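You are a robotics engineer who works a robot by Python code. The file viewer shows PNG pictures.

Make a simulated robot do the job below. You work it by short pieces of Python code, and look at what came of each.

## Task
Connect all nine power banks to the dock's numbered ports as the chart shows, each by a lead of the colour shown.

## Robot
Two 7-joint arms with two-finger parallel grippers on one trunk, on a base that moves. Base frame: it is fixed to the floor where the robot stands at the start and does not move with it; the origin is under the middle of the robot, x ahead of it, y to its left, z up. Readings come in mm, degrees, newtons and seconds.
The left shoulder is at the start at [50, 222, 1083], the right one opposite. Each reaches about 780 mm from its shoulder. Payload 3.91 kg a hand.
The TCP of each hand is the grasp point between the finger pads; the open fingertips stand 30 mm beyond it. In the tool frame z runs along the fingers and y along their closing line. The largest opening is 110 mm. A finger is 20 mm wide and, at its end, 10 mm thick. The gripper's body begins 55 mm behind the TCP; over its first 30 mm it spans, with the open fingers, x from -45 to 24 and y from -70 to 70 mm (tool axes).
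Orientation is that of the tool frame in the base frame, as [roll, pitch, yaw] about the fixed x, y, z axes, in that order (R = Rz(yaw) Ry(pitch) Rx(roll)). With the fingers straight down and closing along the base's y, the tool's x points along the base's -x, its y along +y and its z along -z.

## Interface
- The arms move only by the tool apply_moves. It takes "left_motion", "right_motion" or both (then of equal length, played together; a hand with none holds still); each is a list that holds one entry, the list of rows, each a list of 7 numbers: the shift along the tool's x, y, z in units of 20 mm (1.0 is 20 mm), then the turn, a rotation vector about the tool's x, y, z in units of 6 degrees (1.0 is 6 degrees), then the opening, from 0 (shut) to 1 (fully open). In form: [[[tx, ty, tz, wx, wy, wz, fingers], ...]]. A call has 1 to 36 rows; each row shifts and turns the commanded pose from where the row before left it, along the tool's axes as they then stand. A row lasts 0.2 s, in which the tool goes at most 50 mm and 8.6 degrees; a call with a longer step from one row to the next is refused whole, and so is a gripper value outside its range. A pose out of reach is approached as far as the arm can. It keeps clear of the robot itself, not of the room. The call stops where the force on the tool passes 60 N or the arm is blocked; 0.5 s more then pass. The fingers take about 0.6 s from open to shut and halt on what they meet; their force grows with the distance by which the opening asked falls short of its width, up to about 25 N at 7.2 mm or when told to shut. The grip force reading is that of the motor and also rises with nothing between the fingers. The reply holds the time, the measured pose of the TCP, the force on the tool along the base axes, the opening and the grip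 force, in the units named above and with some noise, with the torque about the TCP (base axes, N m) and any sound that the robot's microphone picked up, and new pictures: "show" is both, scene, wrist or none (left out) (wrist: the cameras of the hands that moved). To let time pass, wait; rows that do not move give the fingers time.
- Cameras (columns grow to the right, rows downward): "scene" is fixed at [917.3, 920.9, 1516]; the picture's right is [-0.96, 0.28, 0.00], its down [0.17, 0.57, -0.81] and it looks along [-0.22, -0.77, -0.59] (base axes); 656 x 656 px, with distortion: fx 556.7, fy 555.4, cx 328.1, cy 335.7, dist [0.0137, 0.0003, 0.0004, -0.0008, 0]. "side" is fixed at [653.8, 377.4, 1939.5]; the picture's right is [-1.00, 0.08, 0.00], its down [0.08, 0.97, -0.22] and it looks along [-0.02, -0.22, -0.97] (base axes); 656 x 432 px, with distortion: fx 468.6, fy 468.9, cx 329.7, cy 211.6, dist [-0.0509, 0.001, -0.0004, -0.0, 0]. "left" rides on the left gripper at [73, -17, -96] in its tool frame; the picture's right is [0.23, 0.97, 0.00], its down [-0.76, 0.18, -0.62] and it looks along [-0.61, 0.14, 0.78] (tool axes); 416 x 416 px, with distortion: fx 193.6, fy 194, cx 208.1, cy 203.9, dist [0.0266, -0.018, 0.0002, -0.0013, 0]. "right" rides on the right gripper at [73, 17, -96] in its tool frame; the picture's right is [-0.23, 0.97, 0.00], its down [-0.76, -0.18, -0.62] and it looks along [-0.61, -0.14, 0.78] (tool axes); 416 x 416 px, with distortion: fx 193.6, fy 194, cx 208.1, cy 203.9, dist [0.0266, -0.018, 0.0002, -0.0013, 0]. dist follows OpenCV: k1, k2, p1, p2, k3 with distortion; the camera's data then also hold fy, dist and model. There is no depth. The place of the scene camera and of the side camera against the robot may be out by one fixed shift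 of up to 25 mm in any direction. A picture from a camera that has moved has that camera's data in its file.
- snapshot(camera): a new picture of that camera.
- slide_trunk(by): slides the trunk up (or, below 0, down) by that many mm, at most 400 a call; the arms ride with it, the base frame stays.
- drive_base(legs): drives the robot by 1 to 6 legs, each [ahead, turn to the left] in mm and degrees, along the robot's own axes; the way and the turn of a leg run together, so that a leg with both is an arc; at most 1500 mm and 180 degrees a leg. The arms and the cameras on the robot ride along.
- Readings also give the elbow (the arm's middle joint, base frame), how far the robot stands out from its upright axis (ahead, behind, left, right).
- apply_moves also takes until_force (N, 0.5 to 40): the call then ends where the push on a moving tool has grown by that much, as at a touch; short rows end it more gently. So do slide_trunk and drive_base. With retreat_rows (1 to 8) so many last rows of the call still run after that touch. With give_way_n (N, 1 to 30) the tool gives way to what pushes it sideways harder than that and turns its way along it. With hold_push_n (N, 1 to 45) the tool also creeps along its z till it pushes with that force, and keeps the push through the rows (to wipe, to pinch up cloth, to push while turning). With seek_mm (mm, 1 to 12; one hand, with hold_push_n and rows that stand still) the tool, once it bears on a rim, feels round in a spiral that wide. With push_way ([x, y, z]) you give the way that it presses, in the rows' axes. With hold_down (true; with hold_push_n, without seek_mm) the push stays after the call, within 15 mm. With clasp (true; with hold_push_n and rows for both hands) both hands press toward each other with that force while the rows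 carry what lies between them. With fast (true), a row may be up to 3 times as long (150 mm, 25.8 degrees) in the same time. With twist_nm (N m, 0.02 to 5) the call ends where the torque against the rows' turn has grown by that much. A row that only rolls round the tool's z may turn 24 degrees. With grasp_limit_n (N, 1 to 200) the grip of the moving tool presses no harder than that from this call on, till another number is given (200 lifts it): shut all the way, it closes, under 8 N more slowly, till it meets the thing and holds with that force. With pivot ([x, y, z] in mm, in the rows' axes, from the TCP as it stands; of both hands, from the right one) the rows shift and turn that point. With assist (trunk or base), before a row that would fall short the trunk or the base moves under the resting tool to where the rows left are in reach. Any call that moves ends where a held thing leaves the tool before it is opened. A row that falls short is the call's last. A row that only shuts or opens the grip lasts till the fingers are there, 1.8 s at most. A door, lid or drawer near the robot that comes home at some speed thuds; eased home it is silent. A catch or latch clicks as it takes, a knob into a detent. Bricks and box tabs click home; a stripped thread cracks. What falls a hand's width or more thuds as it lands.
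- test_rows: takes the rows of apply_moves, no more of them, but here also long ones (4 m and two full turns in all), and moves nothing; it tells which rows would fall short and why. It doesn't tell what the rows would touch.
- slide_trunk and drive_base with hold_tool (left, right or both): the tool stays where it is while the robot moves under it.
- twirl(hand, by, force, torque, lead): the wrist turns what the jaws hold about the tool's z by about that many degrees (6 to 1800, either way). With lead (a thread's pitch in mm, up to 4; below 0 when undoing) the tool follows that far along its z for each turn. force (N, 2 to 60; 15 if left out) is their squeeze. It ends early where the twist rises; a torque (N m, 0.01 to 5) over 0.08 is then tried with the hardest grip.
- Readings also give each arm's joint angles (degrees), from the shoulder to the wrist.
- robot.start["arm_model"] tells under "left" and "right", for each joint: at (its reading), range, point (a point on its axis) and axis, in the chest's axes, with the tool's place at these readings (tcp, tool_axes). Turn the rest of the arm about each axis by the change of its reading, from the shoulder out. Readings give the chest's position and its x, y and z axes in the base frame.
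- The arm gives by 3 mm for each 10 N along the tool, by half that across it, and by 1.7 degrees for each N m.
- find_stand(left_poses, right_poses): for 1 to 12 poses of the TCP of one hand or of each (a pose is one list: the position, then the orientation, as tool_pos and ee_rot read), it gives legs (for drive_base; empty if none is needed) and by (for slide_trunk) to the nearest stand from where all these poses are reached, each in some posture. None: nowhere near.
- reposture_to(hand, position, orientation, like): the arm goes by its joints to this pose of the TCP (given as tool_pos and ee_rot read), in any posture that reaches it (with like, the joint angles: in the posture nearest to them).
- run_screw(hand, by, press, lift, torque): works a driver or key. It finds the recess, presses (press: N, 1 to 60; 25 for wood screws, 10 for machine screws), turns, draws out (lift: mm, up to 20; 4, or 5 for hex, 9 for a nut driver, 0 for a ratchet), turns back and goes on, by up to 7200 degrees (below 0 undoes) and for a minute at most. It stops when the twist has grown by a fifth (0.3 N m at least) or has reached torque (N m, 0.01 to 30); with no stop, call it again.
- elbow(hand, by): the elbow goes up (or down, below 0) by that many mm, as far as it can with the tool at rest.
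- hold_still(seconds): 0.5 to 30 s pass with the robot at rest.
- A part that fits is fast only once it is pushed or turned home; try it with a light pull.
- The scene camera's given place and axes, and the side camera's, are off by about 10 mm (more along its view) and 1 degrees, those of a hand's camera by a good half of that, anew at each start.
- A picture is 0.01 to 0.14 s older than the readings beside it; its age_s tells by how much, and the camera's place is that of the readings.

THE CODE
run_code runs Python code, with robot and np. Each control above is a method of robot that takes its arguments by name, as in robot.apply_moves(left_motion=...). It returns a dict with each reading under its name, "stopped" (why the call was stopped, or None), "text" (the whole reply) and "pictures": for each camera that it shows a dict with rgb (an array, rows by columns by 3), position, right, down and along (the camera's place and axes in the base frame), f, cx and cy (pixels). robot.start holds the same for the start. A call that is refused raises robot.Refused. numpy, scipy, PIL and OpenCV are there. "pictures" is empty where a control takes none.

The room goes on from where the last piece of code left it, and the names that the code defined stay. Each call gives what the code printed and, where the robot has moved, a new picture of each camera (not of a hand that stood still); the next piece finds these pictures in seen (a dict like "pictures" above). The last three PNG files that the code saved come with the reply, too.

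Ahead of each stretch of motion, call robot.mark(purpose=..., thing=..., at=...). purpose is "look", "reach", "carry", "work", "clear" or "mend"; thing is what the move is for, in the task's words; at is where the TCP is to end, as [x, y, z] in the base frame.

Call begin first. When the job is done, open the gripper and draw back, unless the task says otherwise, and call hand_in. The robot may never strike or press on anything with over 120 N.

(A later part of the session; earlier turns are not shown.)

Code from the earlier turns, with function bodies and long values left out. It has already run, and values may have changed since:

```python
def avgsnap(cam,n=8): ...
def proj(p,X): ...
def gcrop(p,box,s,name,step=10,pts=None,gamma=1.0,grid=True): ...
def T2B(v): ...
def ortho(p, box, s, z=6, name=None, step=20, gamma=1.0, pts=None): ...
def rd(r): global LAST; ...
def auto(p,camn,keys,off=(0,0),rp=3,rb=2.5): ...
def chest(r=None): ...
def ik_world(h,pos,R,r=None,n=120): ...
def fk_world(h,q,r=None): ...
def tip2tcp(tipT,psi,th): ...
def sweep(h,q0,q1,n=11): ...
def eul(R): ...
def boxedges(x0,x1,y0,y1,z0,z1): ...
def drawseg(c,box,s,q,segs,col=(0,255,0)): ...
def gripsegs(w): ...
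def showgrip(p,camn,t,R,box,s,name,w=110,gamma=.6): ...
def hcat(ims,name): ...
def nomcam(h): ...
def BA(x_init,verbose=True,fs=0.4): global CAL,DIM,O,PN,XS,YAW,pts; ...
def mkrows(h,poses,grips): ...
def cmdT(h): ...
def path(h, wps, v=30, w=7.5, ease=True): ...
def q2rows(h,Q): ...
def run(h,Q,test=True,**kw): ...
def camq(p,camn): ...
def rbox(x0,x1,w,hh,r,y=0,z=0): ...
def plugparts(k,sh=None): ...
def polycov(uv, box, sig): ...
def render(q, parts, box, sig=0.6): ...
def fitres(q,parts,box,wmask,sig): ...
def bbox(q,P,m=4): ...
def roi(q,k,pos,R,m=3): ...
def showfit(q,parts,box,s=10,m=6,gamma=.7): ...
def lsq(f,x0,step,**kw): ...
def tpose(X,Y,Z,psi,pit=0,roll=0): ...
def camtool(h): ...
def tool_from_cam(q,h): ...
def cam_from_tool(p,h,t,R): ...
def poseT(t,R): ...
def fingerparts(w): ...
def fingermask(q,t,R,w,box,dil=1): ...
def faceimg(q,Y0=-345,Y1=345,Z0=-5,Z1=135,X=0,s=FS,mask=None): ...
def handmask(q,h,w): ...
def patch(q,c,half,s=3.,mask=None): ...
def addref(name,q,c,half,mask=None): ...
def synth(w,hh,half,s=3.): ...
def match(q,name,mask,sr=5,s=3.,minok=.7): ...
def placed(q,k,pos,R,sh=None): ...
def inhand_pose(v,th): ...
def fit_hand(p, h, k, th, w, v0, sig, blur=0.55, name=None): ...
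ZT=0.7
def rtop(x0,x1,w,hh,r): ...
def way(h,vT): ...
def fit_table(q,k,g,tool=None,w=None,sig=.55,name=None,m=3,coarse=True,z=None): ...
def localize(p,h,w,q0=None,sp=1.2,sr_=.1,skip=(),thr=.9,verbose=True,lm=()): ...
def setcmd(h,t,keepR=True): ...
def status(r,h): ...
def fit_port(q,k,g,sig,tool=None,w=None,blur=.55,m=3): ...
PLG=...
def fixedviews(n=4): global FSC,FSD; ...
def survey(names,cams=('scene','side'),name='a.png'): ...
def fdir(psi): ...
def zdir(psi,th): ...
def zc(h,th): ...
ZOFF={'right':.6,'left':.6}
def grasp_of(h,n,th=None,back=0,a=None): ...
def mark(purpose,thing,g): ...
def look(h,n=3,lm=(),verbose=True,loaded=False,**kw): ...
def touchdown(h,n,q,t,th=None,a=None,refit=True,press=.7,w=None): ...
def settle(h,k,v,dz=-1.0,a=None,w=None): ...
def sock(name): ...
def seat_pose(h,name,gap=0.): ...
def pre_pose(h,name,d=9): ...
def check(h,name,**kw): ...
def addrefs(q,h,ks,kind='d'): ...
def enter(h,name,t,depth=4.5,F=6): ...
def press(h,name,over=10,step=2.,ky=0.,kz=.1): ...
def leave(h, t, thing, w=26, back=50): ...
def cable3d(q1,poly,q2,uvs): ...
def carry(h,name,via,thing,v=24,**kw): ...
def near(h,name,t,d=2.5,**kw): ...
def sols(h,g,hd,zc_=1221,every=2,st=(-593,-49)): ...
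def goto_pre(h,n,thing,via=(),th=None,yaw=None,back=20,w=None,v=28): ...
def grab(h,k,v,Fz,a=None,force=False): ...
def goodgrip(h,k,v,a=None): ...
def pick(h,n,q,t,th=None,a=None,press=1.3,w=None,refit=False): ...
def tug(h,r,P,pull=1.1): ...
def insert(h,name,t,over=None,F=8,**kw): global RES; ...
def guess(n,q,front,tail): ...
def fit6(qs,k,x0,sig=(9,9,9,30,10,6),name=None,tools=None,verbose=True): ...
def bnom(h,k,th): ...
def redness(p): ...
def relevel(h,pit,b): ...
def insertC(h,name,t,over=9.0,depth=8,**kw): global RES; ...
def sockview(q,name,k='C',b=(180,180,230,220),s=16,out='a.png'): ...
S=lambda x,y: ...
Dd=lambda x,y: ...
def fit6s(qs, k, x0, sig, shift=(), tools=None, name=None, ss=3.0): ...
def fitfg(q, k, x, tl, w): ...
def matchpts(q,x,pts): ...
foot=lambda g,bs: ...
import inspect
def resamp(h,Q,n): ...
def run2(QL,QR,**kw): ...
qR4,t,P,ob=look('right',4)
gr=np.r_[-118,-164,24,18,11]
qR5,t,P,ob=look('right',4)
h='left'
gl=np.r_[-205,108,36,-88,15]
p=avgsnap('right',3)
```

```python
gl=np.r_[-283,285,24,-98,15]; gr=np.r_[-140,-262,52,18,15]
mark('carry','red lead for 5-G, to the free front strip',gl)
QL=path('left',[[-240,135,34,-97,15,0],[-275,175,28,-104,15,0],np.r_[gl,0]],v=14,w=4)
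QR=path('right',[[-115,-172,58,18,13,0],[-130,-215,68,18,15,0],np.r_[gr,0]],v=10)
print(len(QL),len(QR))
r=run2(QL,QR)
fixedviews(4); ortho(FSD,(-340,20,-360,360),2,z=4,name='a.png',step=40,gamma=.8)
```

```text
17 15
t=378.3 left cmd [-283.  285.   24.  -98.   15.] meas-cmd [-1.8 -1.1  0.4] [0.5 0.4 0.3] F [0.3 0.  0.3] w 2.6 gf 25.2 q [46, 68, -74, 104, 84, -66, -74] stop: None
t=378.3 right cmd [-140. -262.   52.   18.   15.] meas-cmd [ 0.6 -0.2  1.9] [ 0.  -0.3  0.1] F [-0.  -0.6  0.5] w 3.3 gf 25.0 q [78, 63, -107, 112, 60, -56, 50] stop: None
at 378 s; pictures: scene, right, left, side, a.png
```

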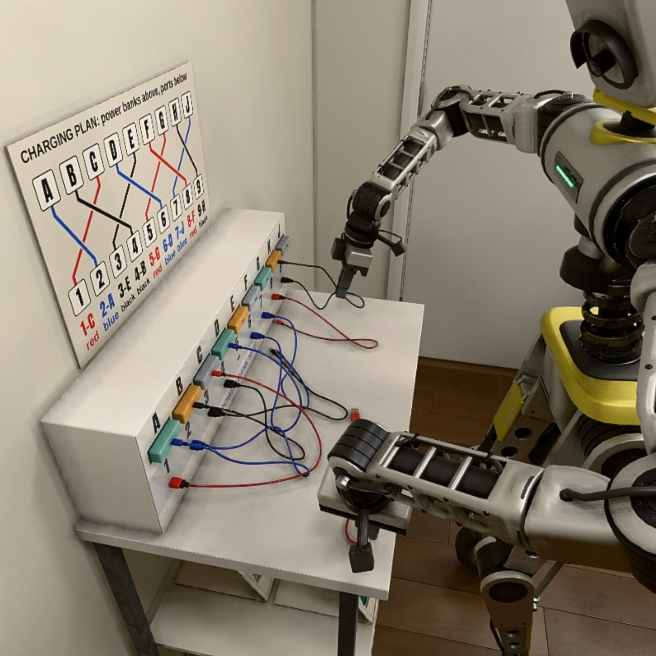

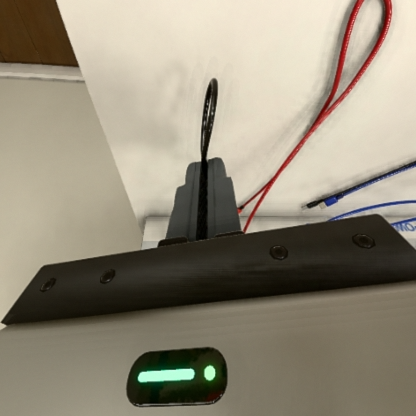

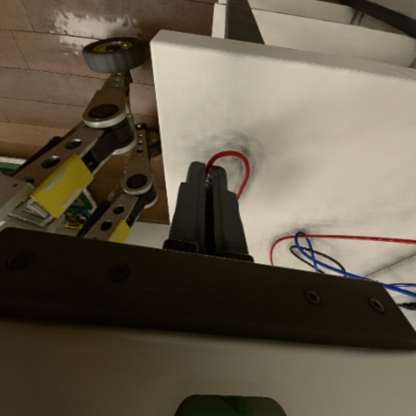

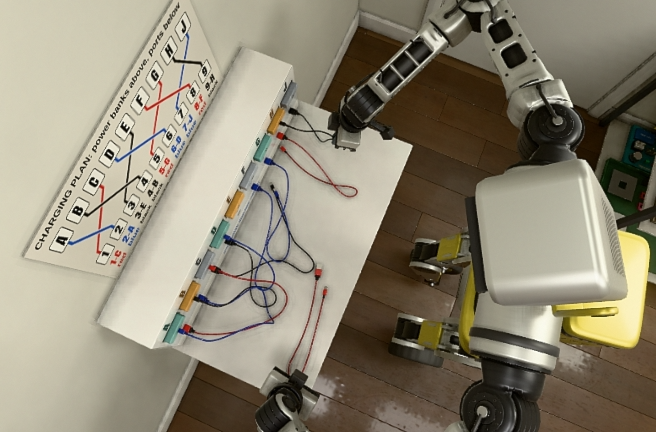

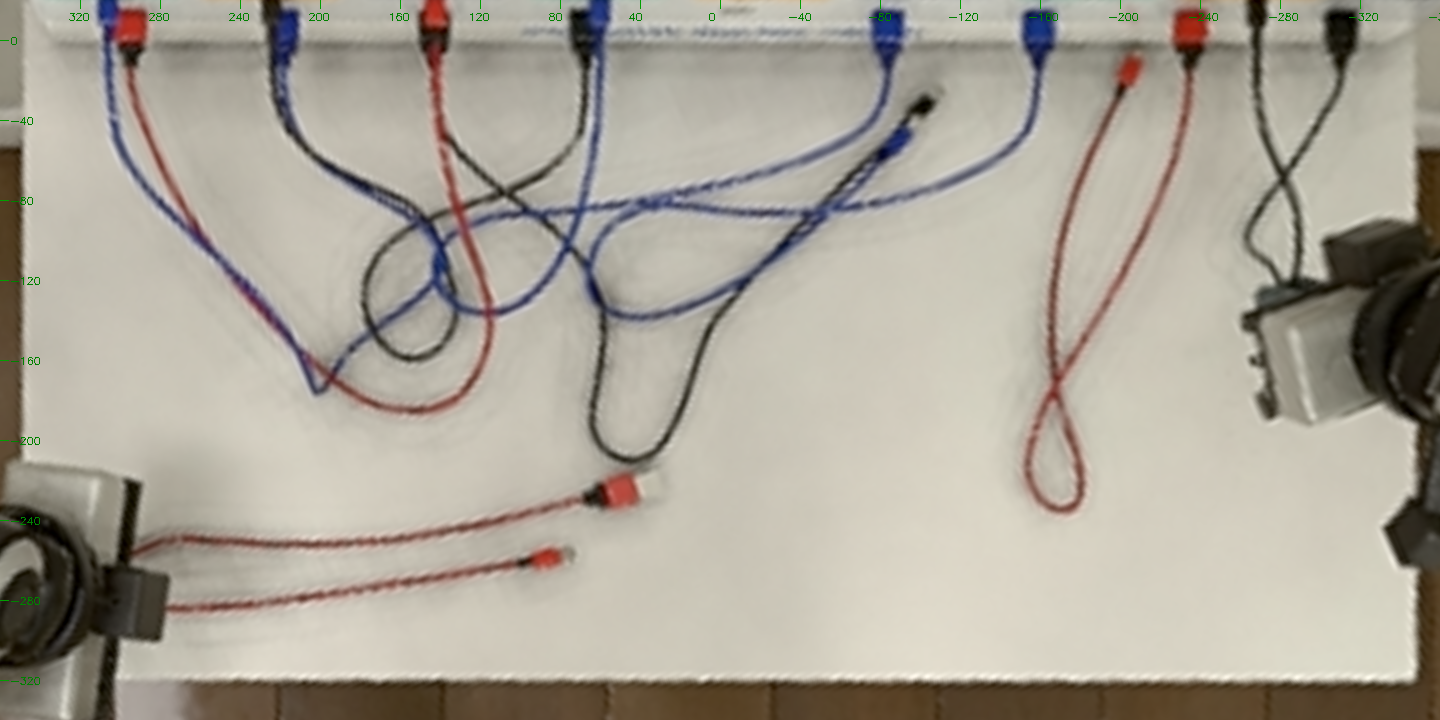

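```python
h='right'
w0=leave(h,None,'black 9-H lead',w=18,back=50)
g=np.r_[-97,-171,zc(h,7)+22,-12,7]
mark('reach','red 8-F lead, to draw its small plug off the dock',g)
Q=path(h,[w0,[-135,-205,95,0,10,16],[-103,-171,62,-12,7,16],np.r_[g,16]],v=24); r=run(h,np.vstack([Q,Q[-1]]))
q,t,P,ob=look(h,3)
gcrop(q,(110,20,310,250),4,'a.png',gamma=.7,pts=[proj(q,T2B(np.array([-97,-171,1.7])))])
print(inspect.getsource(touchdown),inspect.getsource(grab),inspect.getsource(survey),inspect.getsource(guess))
```

```text
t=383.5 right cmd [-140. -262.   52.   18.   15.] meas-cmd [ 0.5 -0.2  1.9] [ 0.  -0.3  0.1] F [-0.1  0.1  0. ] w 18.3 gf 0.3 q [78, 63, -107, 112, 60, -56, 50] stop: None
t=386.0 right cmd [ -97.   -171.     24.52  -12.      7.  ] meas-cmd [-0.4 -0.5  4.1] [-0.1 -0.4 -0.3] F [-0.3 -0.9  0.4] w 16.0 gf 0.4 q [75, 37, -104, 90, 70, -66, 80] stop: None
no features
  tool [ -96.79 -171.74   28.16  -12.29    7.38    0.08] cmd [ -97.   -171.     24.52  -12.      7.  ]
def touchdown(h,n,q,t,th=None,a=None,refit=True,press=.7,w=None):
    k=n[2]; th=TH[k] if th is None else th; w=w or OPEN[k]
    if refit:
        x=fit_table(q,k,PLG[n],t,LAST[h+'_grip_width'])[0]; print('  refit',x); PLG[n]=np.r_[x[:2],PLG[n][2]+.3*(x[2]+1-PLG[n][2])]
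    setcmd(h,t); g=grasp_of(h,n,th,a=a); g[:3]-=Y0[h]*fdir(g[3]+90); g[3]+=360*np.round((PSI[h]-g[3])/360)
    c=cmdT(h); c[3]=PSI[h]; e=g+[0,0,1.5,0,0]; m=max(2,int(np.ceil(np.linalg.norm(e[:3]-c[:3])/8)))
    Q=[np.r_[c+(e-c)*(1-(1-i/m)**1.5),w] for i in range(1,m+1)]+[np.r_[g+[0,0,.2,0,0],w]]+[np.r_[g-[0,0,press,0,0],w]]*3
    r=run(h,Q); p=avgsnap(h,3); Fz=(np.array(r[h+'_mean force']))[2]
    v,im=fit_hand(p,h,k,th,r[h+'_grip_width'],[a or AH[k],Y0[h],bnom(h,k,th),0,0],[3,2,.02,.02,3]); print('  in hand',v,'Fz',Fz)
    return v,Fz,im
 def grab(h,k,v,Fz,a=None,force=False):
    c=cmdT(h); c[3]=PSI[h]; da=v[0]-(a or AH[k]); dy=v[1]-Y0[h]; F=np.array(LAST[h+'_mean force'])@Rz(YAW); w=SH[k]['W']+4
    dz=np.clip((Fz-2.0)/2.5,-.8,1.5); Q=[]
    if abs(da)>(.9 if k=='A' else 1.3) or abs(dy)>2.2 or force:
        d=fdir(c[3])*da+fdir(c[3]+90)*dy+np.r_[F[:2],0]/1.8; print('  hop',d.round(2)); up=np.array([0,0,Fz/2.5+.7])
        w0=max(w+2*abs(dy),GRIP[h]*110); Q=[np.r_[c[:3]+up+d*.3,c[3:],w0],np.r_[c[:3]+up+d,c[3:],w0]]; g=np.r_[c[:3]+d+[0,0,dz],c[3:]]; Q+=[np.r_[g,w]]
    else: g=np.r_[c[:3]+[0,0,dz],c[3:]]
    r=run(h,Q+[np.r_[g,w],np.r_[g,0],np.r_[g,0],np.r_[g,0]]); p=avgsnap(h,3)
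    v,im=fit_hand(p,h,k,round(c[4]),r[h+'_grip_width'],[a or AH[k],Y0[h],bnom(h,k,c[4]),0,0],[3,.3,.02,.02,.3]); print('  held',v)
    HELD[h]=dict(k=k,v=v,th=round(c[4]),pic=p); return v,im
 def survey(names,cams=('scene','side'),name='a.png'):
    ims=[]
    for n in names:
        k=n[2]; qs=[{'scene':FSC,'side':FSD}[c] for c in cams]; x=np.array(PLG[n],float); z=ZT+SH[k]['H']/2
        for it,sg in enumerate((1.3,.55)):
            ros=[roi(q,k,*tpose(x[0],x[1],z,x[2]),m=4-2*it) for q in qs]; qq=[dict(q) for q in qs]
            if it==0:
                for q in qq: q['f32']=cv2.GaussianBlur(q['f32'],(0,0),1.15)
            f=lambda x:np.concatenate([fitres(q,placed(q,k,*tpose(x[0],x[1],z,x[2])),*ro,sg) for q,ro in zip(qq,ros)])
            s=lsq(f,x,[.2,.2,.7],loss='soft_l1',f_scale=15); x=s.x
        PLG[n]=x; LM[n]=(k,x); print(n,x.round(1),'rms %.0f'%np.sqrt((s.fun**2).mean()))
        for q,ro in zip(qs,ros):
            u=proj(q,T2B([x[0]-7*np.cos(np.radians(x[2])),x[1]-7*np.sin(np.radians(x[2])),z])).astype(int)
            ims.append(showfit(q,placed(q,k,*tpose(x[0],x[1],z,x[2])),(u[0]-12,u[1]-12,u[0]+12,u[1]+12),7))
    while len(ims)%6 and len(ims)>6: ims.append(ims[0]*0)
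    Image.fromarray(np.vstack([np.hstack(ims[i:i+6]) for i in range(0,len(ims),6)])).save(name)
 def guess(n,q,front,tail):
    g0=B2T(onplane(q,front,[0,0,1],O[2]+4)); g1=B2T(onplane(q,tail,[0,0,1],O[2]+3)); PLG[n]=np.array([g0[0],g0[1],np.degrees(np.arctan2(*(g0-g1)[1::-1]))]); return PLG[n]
at 386 s; pictures: scene, right, side, a.png
```

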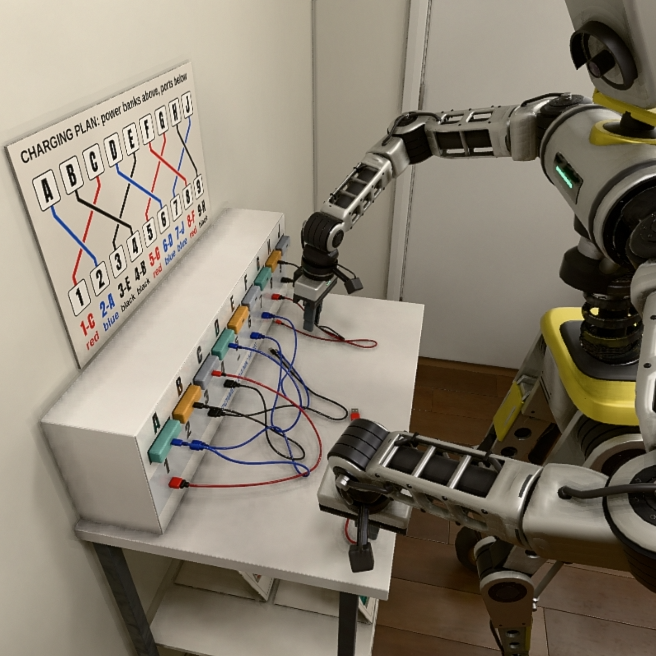

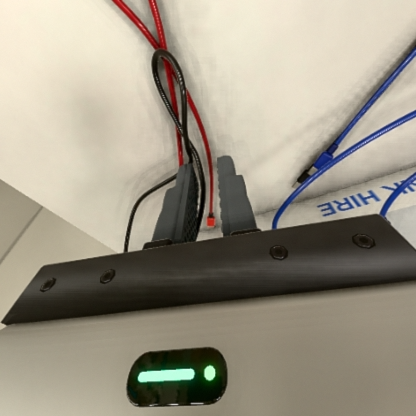

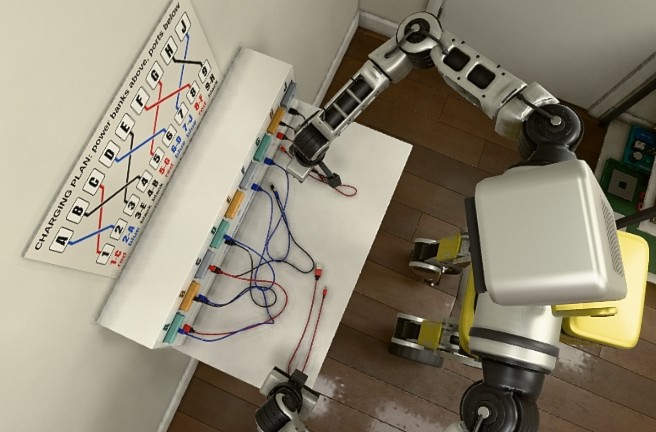

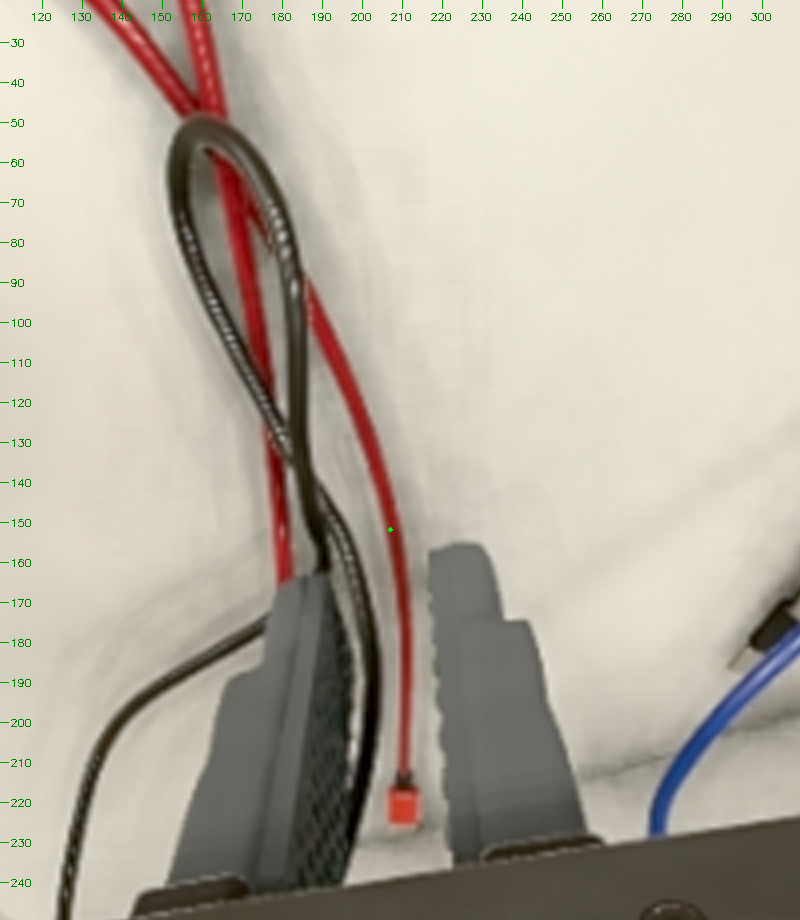

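```python
fixedviews(5)
gcrop(FSC,(255,240,385,360),8,'a.png',gamma=.7)
gcrop(FSD,(265,105,375,215),8,'b.png',gamma=.7)
gcrop(q,(100,130,240,270),7,'c.png',gamma=.45)
qR6=q
```

```text
at 386 s; pictures: a.png, b.png, c.png
```

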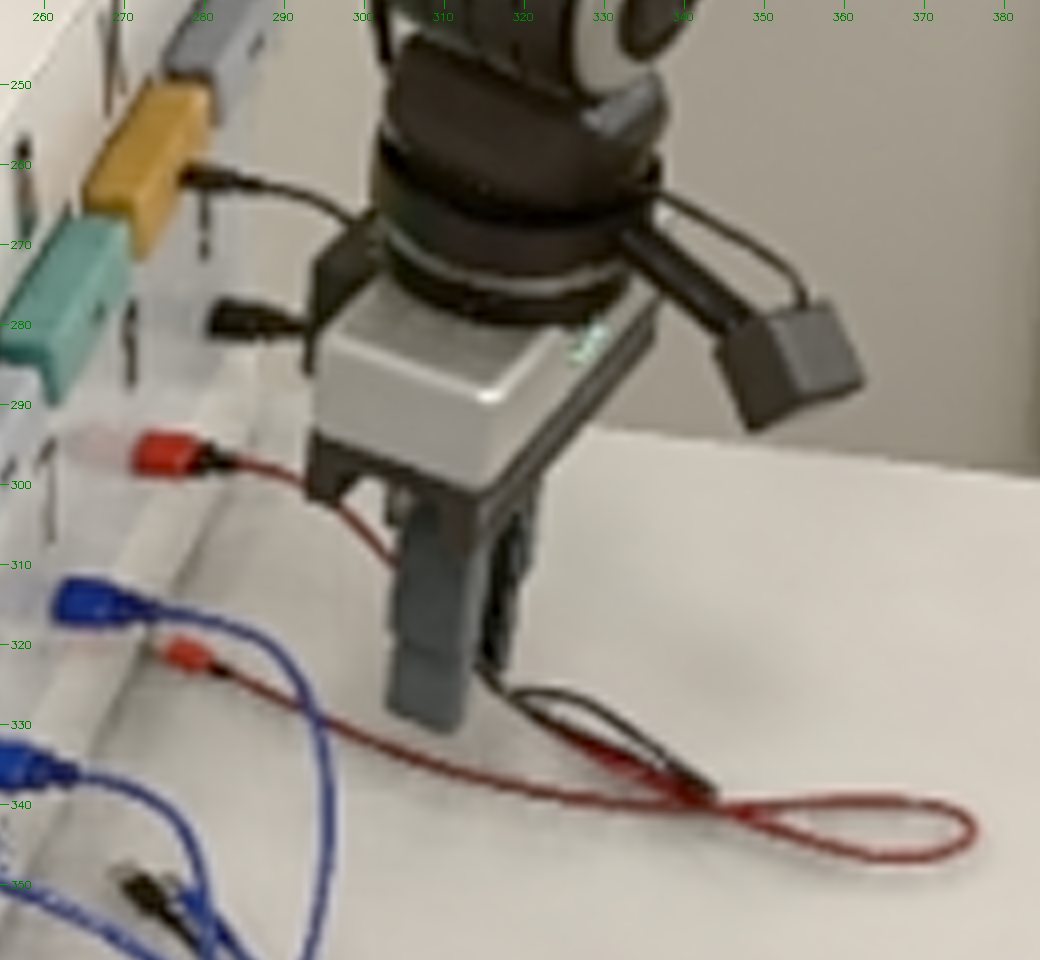

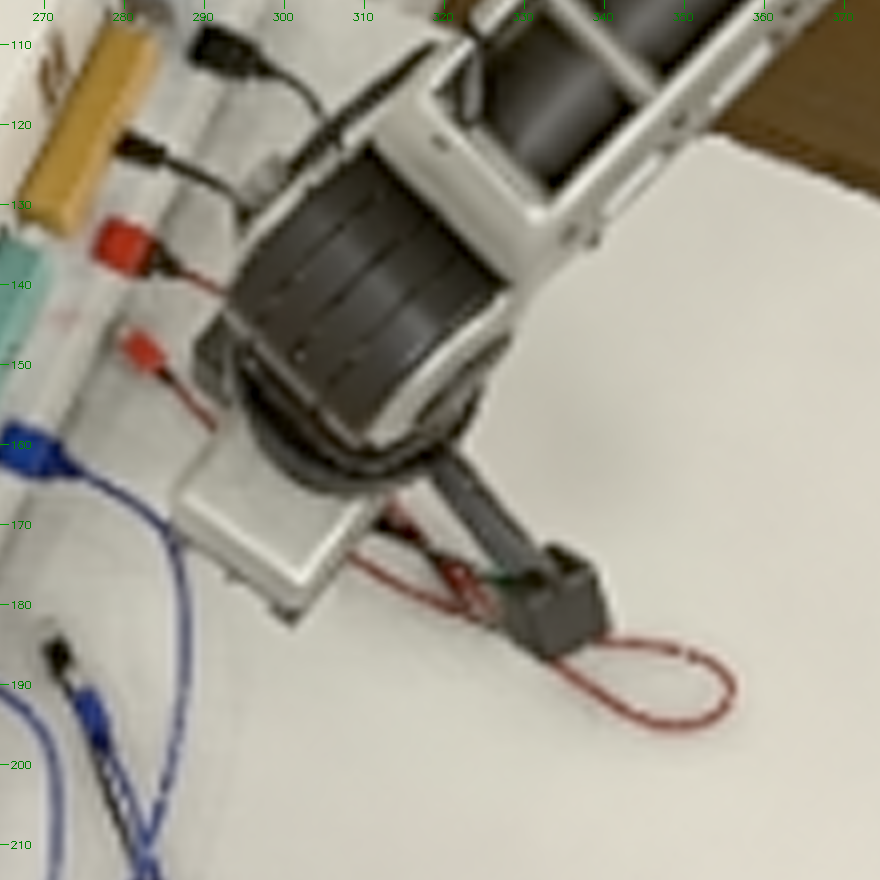

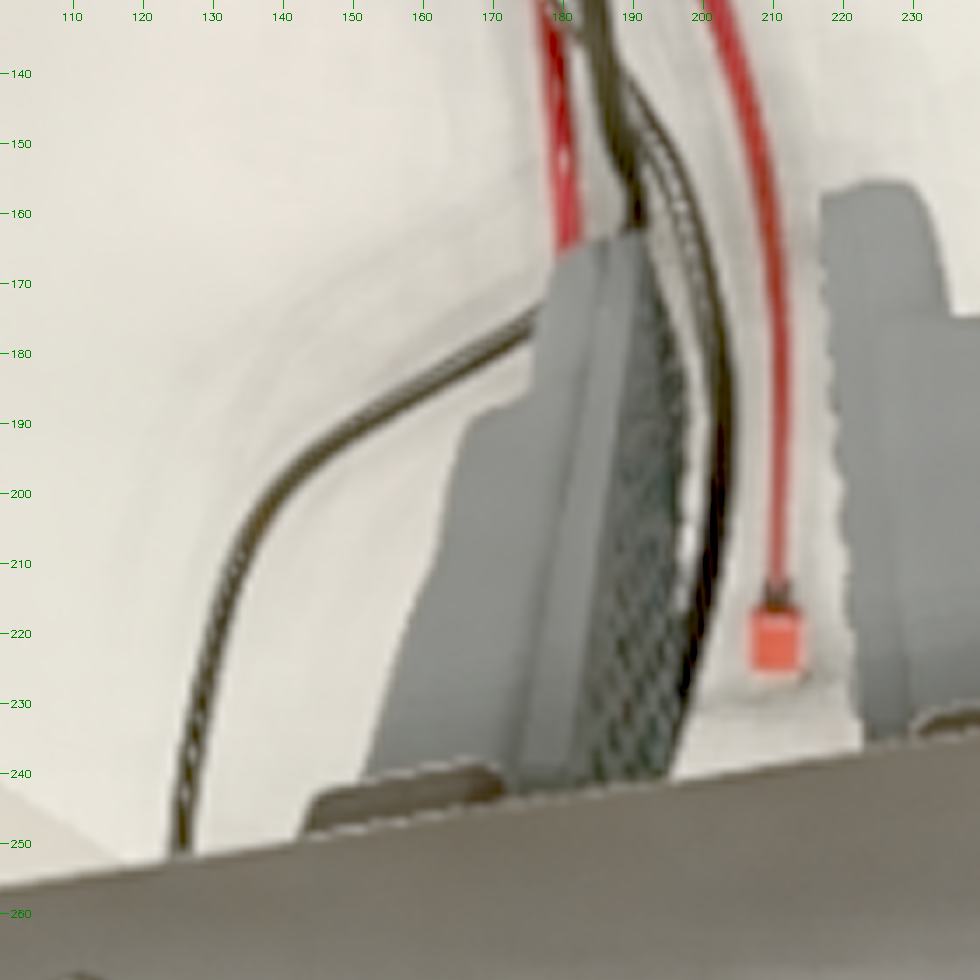

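```python
h='right'; g=np.r_[-118,-300,55,10,7]
mark('mend','black 9-H lead, out of the way to the right',g)
Q=path(h,[[-100,-180,48,-8,7,14],[-112,-240,56,4,7,14],np.r_[g,14]],v=18)
r=run(h,Q,show='none')
e=np.r_[-150,-285,150,5,7]; mark('clear','black 9-H lead',e)
Q=path(h,[[-122,-298,85,10,7,30],np.r_[e,30]],v=22); r=run(h,Q)
fixedviews(4); ortho(FSD,(-260,20,-360,0),3,z=20,name='a.png',step=20,gamma=.8)
```

```text
t=388.3 right cmd [-118. -300.   55.   10.    7.] meas-cmd [0.3 1.9 2. ] [-0.  -0.5 -0.1] F [-0.4  0.5 -0.2] w 13.7 gf 0.0 q [79, 62, -105, 102, 74, -61, 43] stop: None
t=389.9 right cmd [-150. -285.  150.    5.    7.] meas-cmd [-1.3  0.3  1. ] [ 0.1 -0.4 -0.3] F [0.6 0.3 0.6] w 29.9 gf 0.0 q [91, 68, -102, 117, 79, -75, 54] stop: None
at 391 s; pictures: scene, right, side, a.png
```

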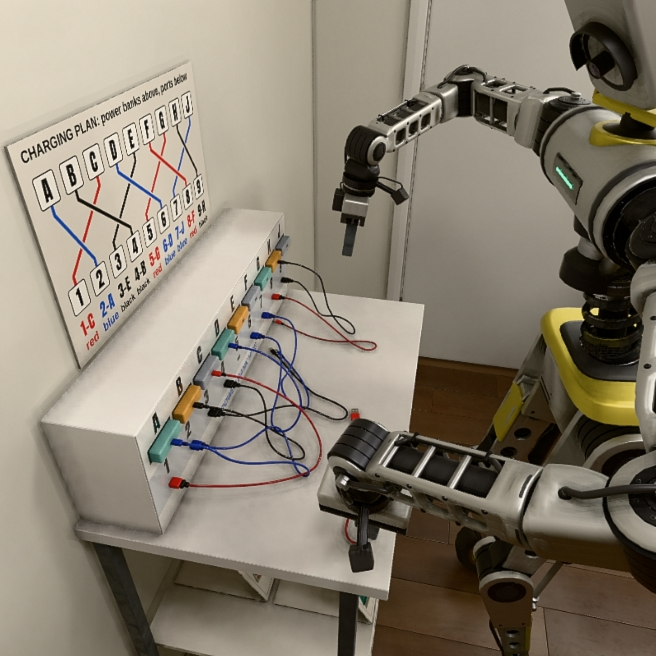

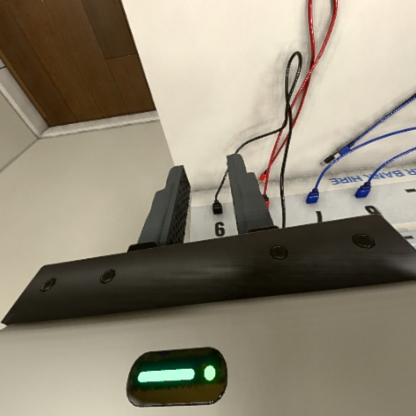

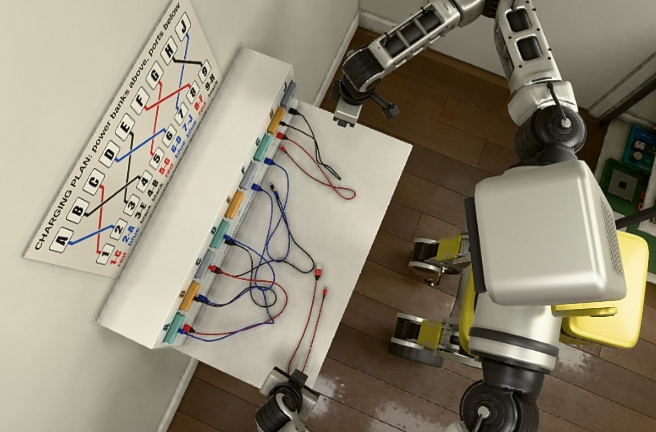

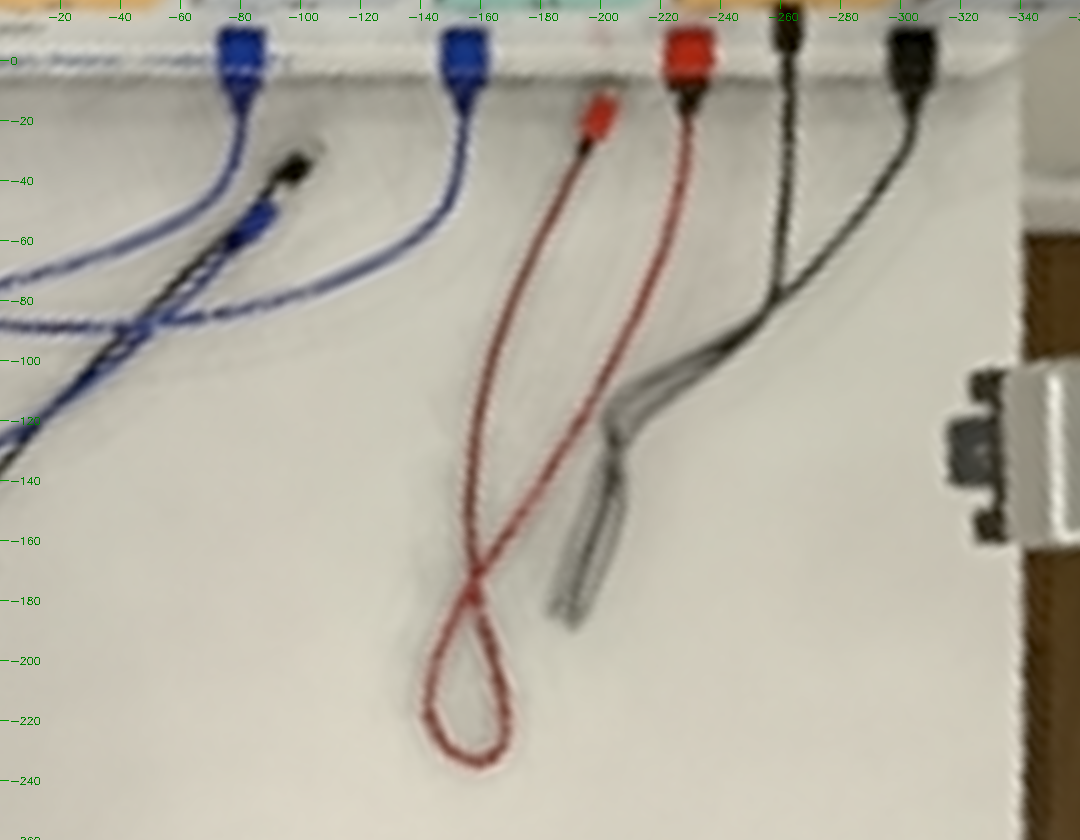

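```python
h='right'
g=np.r_[-97,-169.5,zc(h,7)+4,-12,7]
mark('reach','red 8-F lead, to draw its small plug off the dock',g)
Q=path(h,[[-135,-200,148,-4,7,16],[-108,-158,112,-10,7,14],[-99,-162,60,-12,7,14],[-97,-168,24,-12,7,14],np.r_[g,14]],v=26); r=run(h,np.vstack([Q,Q[-1]]))
q,t,P,ob=look(h,3)
gcrop(q,(110,20,310,250),4,'a.png',gamma=.7,pts=[proj(q,T2B(np.array([-97,-170,1.7])))]); print(zc(h,7),ZT,ZOFF)
```

```text
t=393.5 right cmd [ -97.   -169.5     6.52  -12.      7.  ] meas-cmd [-0.9  0.   1.6] [-0.  -0.7  0.1] F [-1.1  0.1 -0.7] w 14.3 gf 0.0 q [74, 36, -105, 88, 68, -64, 80] stop: None
no features
  tool [ -97.15 -169.69    7.74  -11.83    7.66    0.11] cmd [ -97.   -169.5     6.52  -12.      7.  ]
2.5186934340514746 0.7 {'right': 0.6, 'left': 0.6}
at 394 s; pictures: scene, right, side, a.png
```

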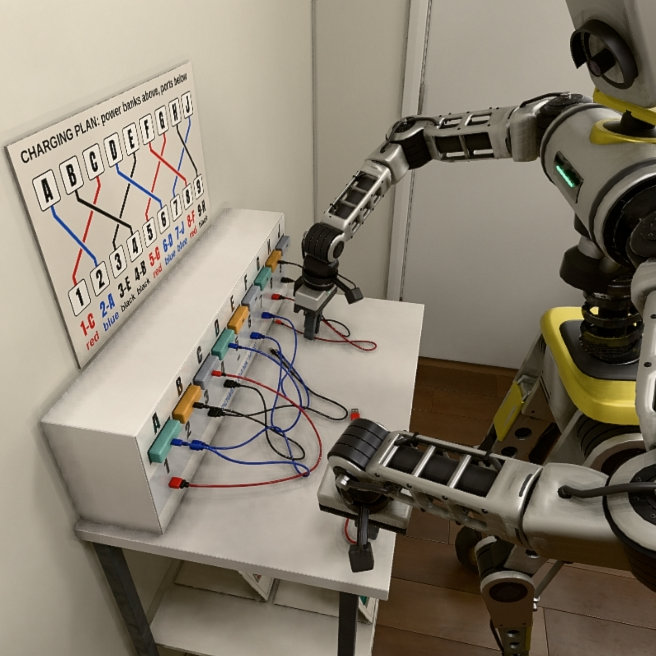

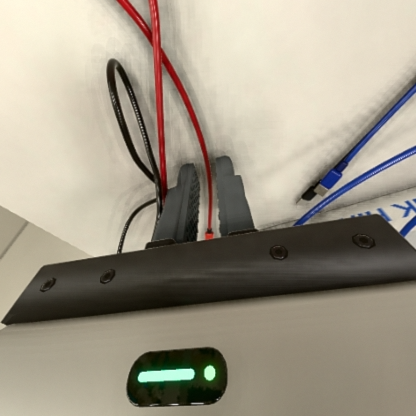

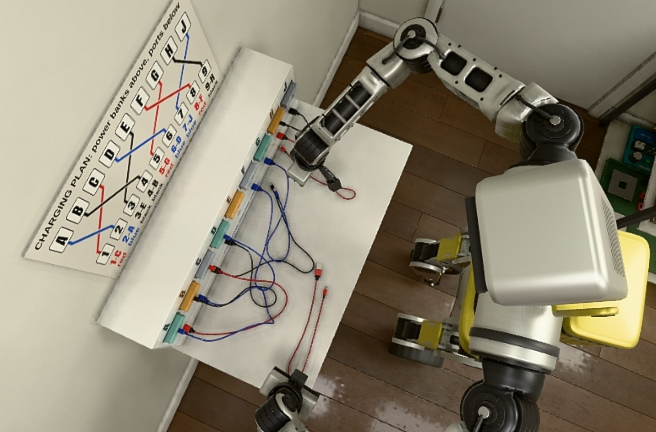

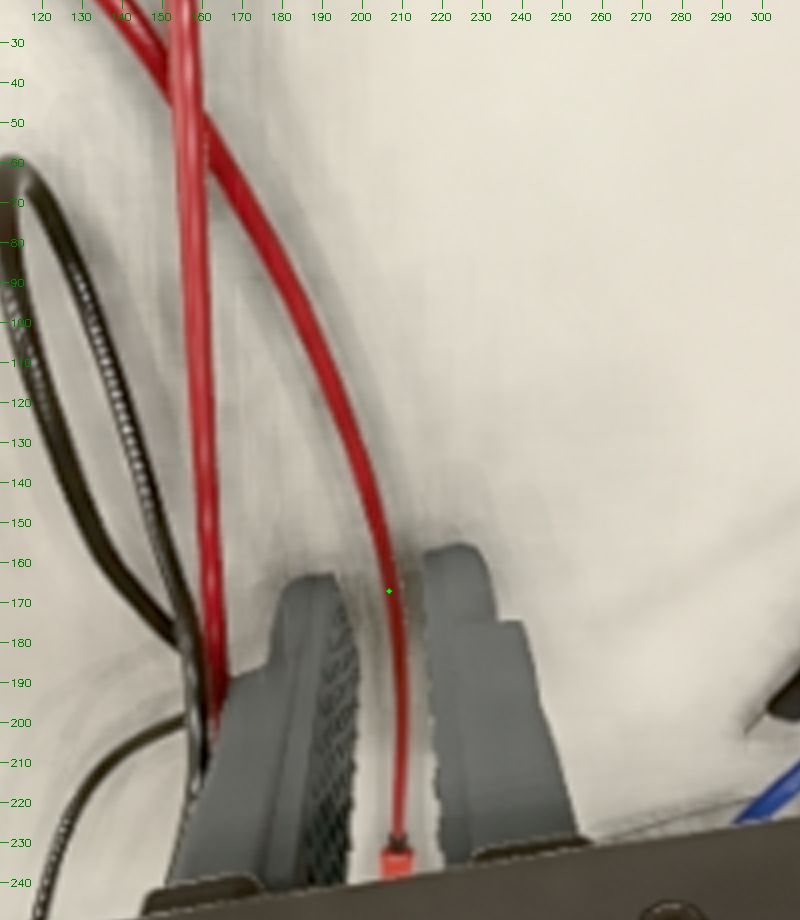

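```python
h='right'
g=np.r_[-97,-169,0.9,-12,7]
r=run(h,[np.r_[g+[0,0,2,0,0],14],np.r_[g,13],np.r_[g,13],np.r_[g,0]],show='none')
print(r['right_grip_width'])
if r['right_grip_width']>1.2:
    e=np.r_[-184,-140,3.5,-3,7]; mark('work','red 8-F lead, drawing its small plug off the dock',e)
    r=run(h,path(h,[[-115,-163,4.5,-11,7,0],np.r_[e,0]],v=14),until_force=5)
    fixedviews(4); ortho(FSD,(-320,20,-360,0),3,z=4,name='a.png',step=20,gamma=.8)
```

```text
t=394.8 right cmd [ -97.  -169.     0.9  -12.     7. ] meas-cmd [ 1.1 -0.2  2.8] [-0.2 -0.6 -0.2] F [-0.6 -0.3  0.9] w 2.6 gf 25.3 q [73, 35, -105, 86, 68, -63, 80] stop: None
2.6
t=398.9 right cmd [-184.  -140.     3.5   -3.     7. ] meas-cmd [1.1 0.9 0.8] [-0.  -0.5 -0.2] F [ 0.2 -0.4 -1. ] w 2.6 gf 25.3 q [72, 37, -108, 105, 59, -67, 90] stop: None
at 399 s; pictures: scene, right, side, a.png
```

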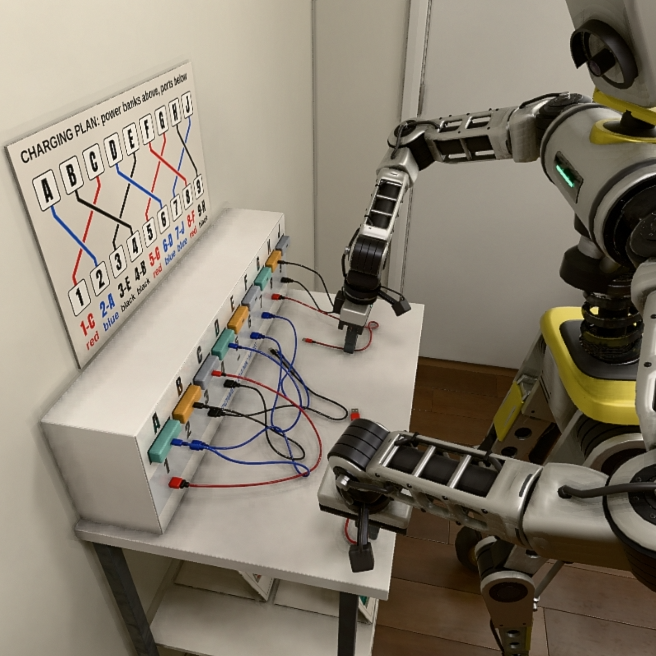

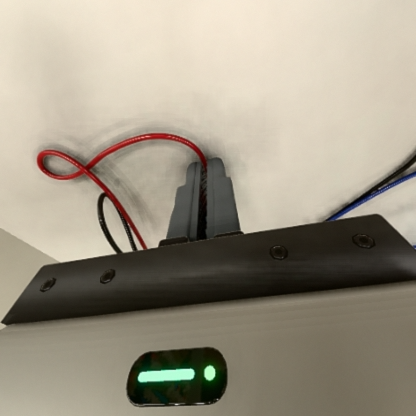

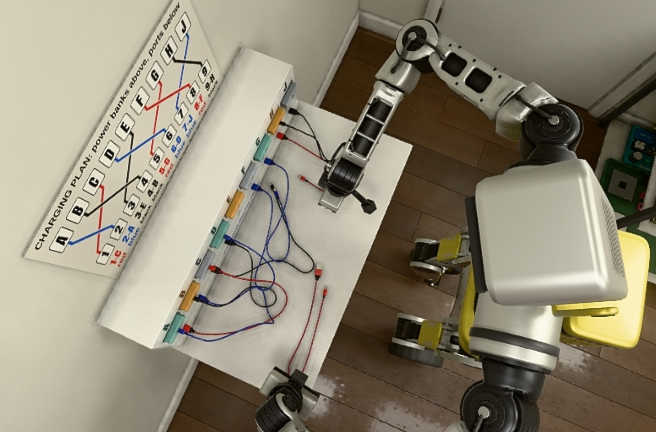

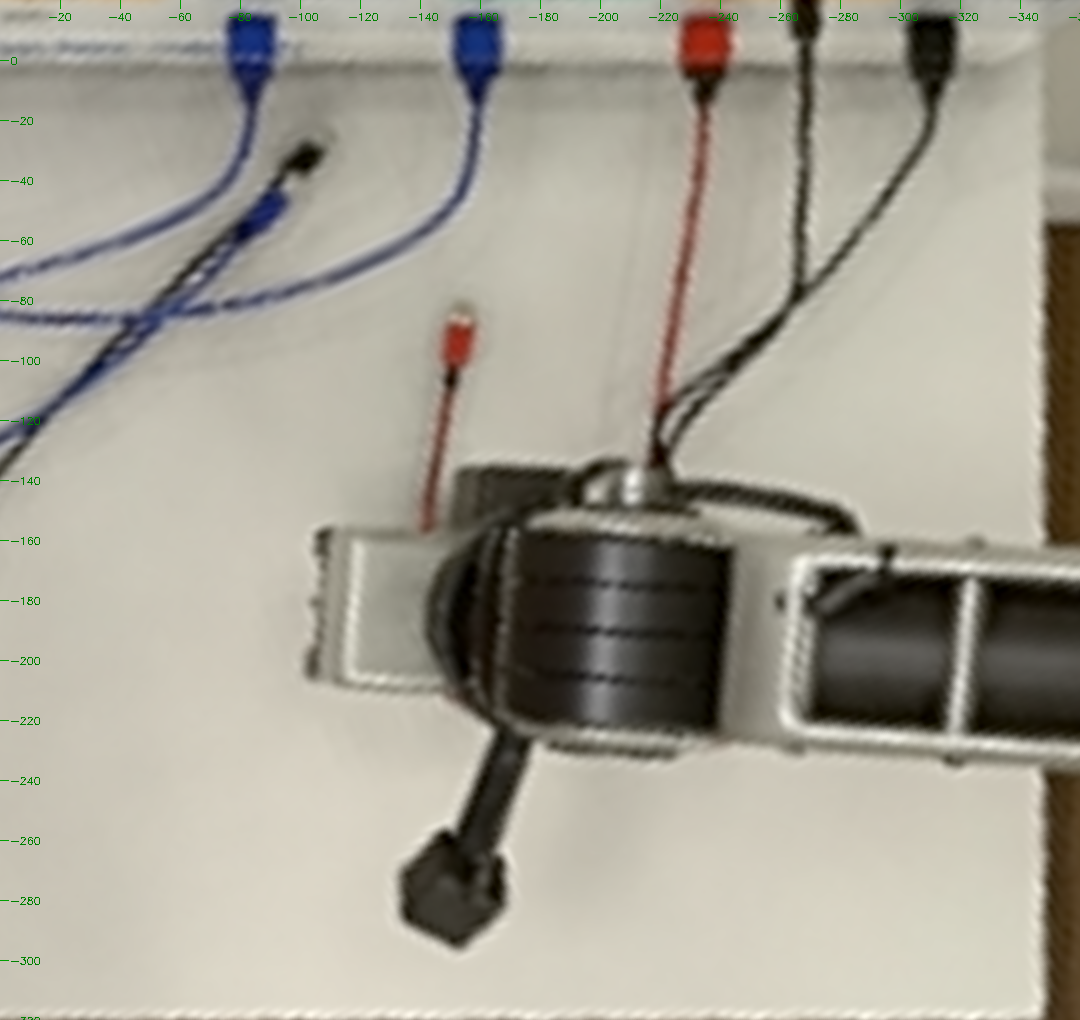

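```python
h='right'
w0=leave(h,None,'red 8-F lead',w=19,back=30)
fixedviews(5); ortho(FSD,(-200,20,-260,-60),5,z=4,name='b.png',step=20,gamma=.8)
PLG['R1C']=np.array([-87,-153.5,-8.]); survey(['R1C'])
```

```text
t=399.5 right cmd [-184.  -140.     3.5   -3.     7. ] meas-cmd [ 1.8 -0.7  1.1] [-0.1 -0.5 -0.2] F [-0.  -0.1 -0.2] w 18.8 gf 0.1 q [72, 37, -108, 105, 59, -66, 90] stop: None
R1C [ -89.1 -146.7   -9.1] rms 1
at 400 s; pictures: scene, right, side, b.png, a.png
```

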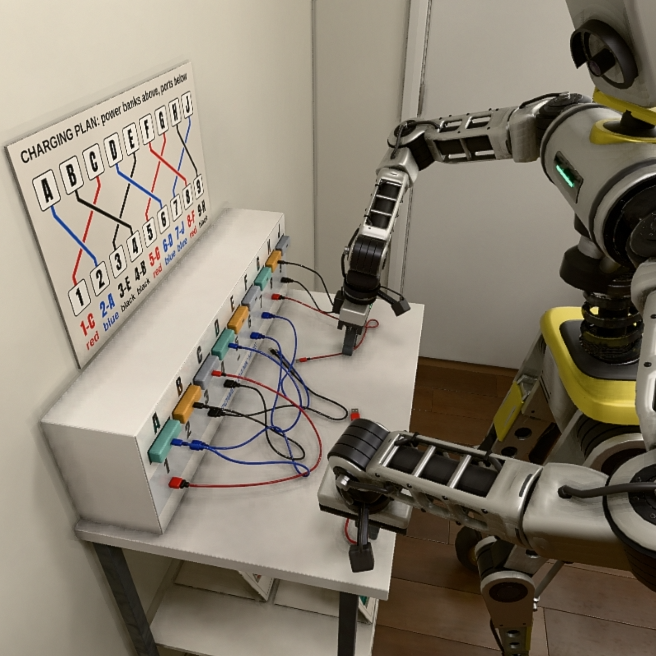

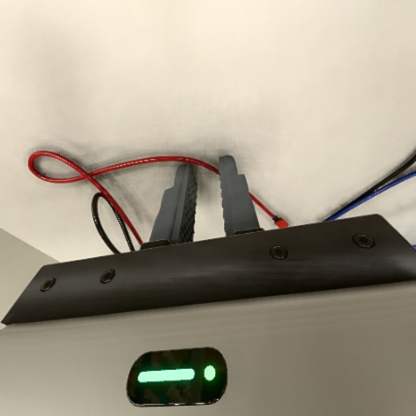

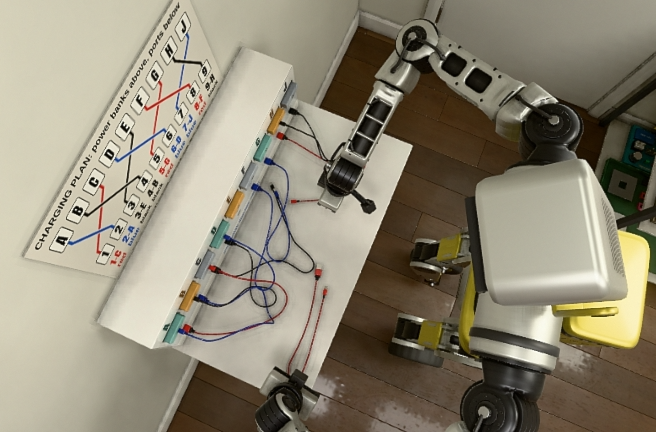

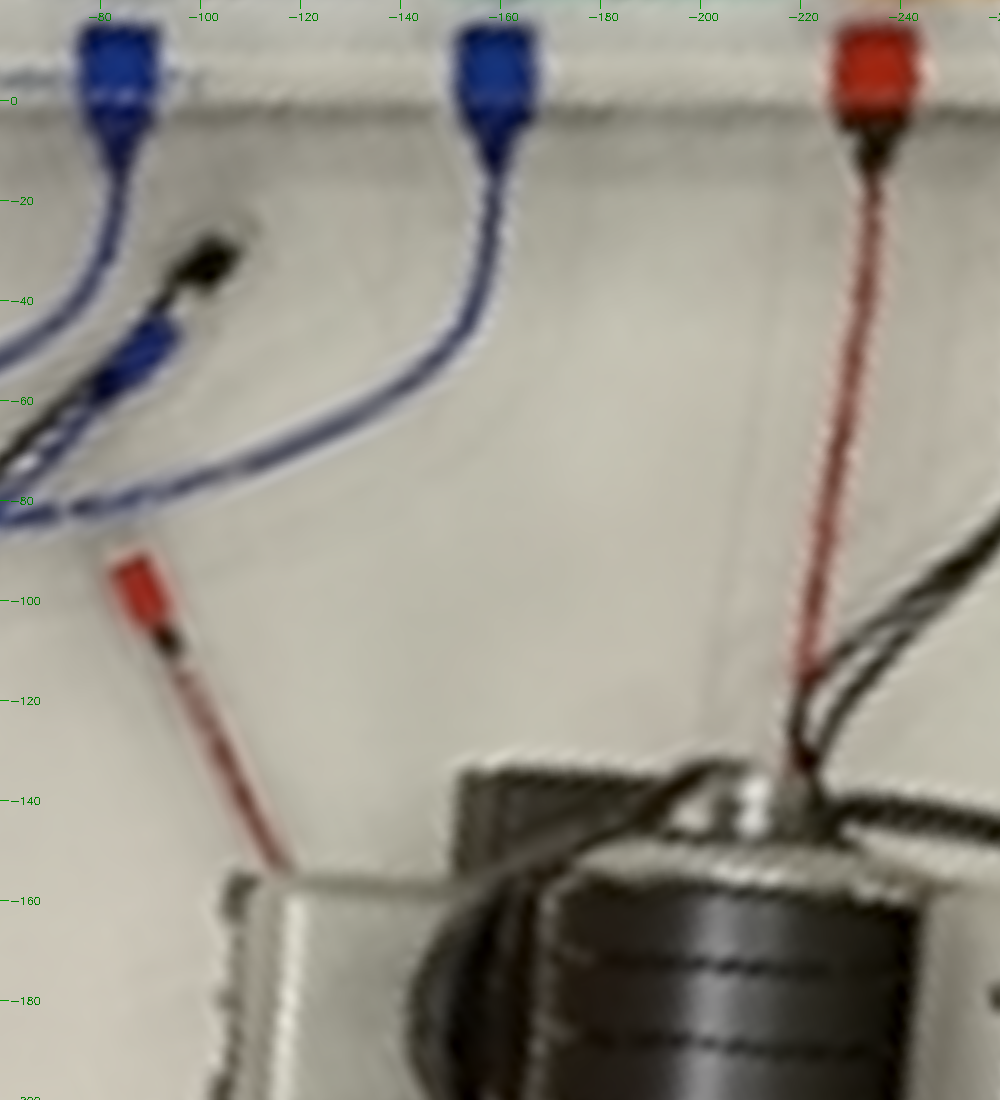

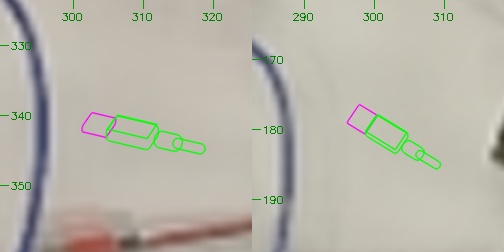

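```python
h='right'; e=np.r_[-176,-130,32,38,7]
mark('reach','small plug of the red 8-F lead',e)
r=run(h,path(h,[[-186,-140,3.8,20,7,19],[-185,-138,7,36,7,19],np.r_[e,19]],v=14,w=6))
fixedviews(5); ortho(FSD,(-260,20,-260,20),3.5,z=4,name='b.png',step=20,gamma=.8)
q,t,P,ob=look(h,3); gcrop(q,(110,100,330,260),4,'a.png',gamma=.7)
```

```text
t=402.1 right cmd [-176. -130.   32.   38.    7.] meas-cmd [0.7 0.2 1.7] [-0.2 -0.8 -0.1] F [ 0.8 -0.2  0.5] w 18.8 gf 0.1 q [81, 38, -113, 107, 67, -60, 47] stop: None
no features
  tool [-175.32 -129.74   34.     37.86    7.5    -0.57] cmd [-176. -130.   32.   38.    7.]
at 402 s; pictures: scene, right, side, b.png, a.png
```

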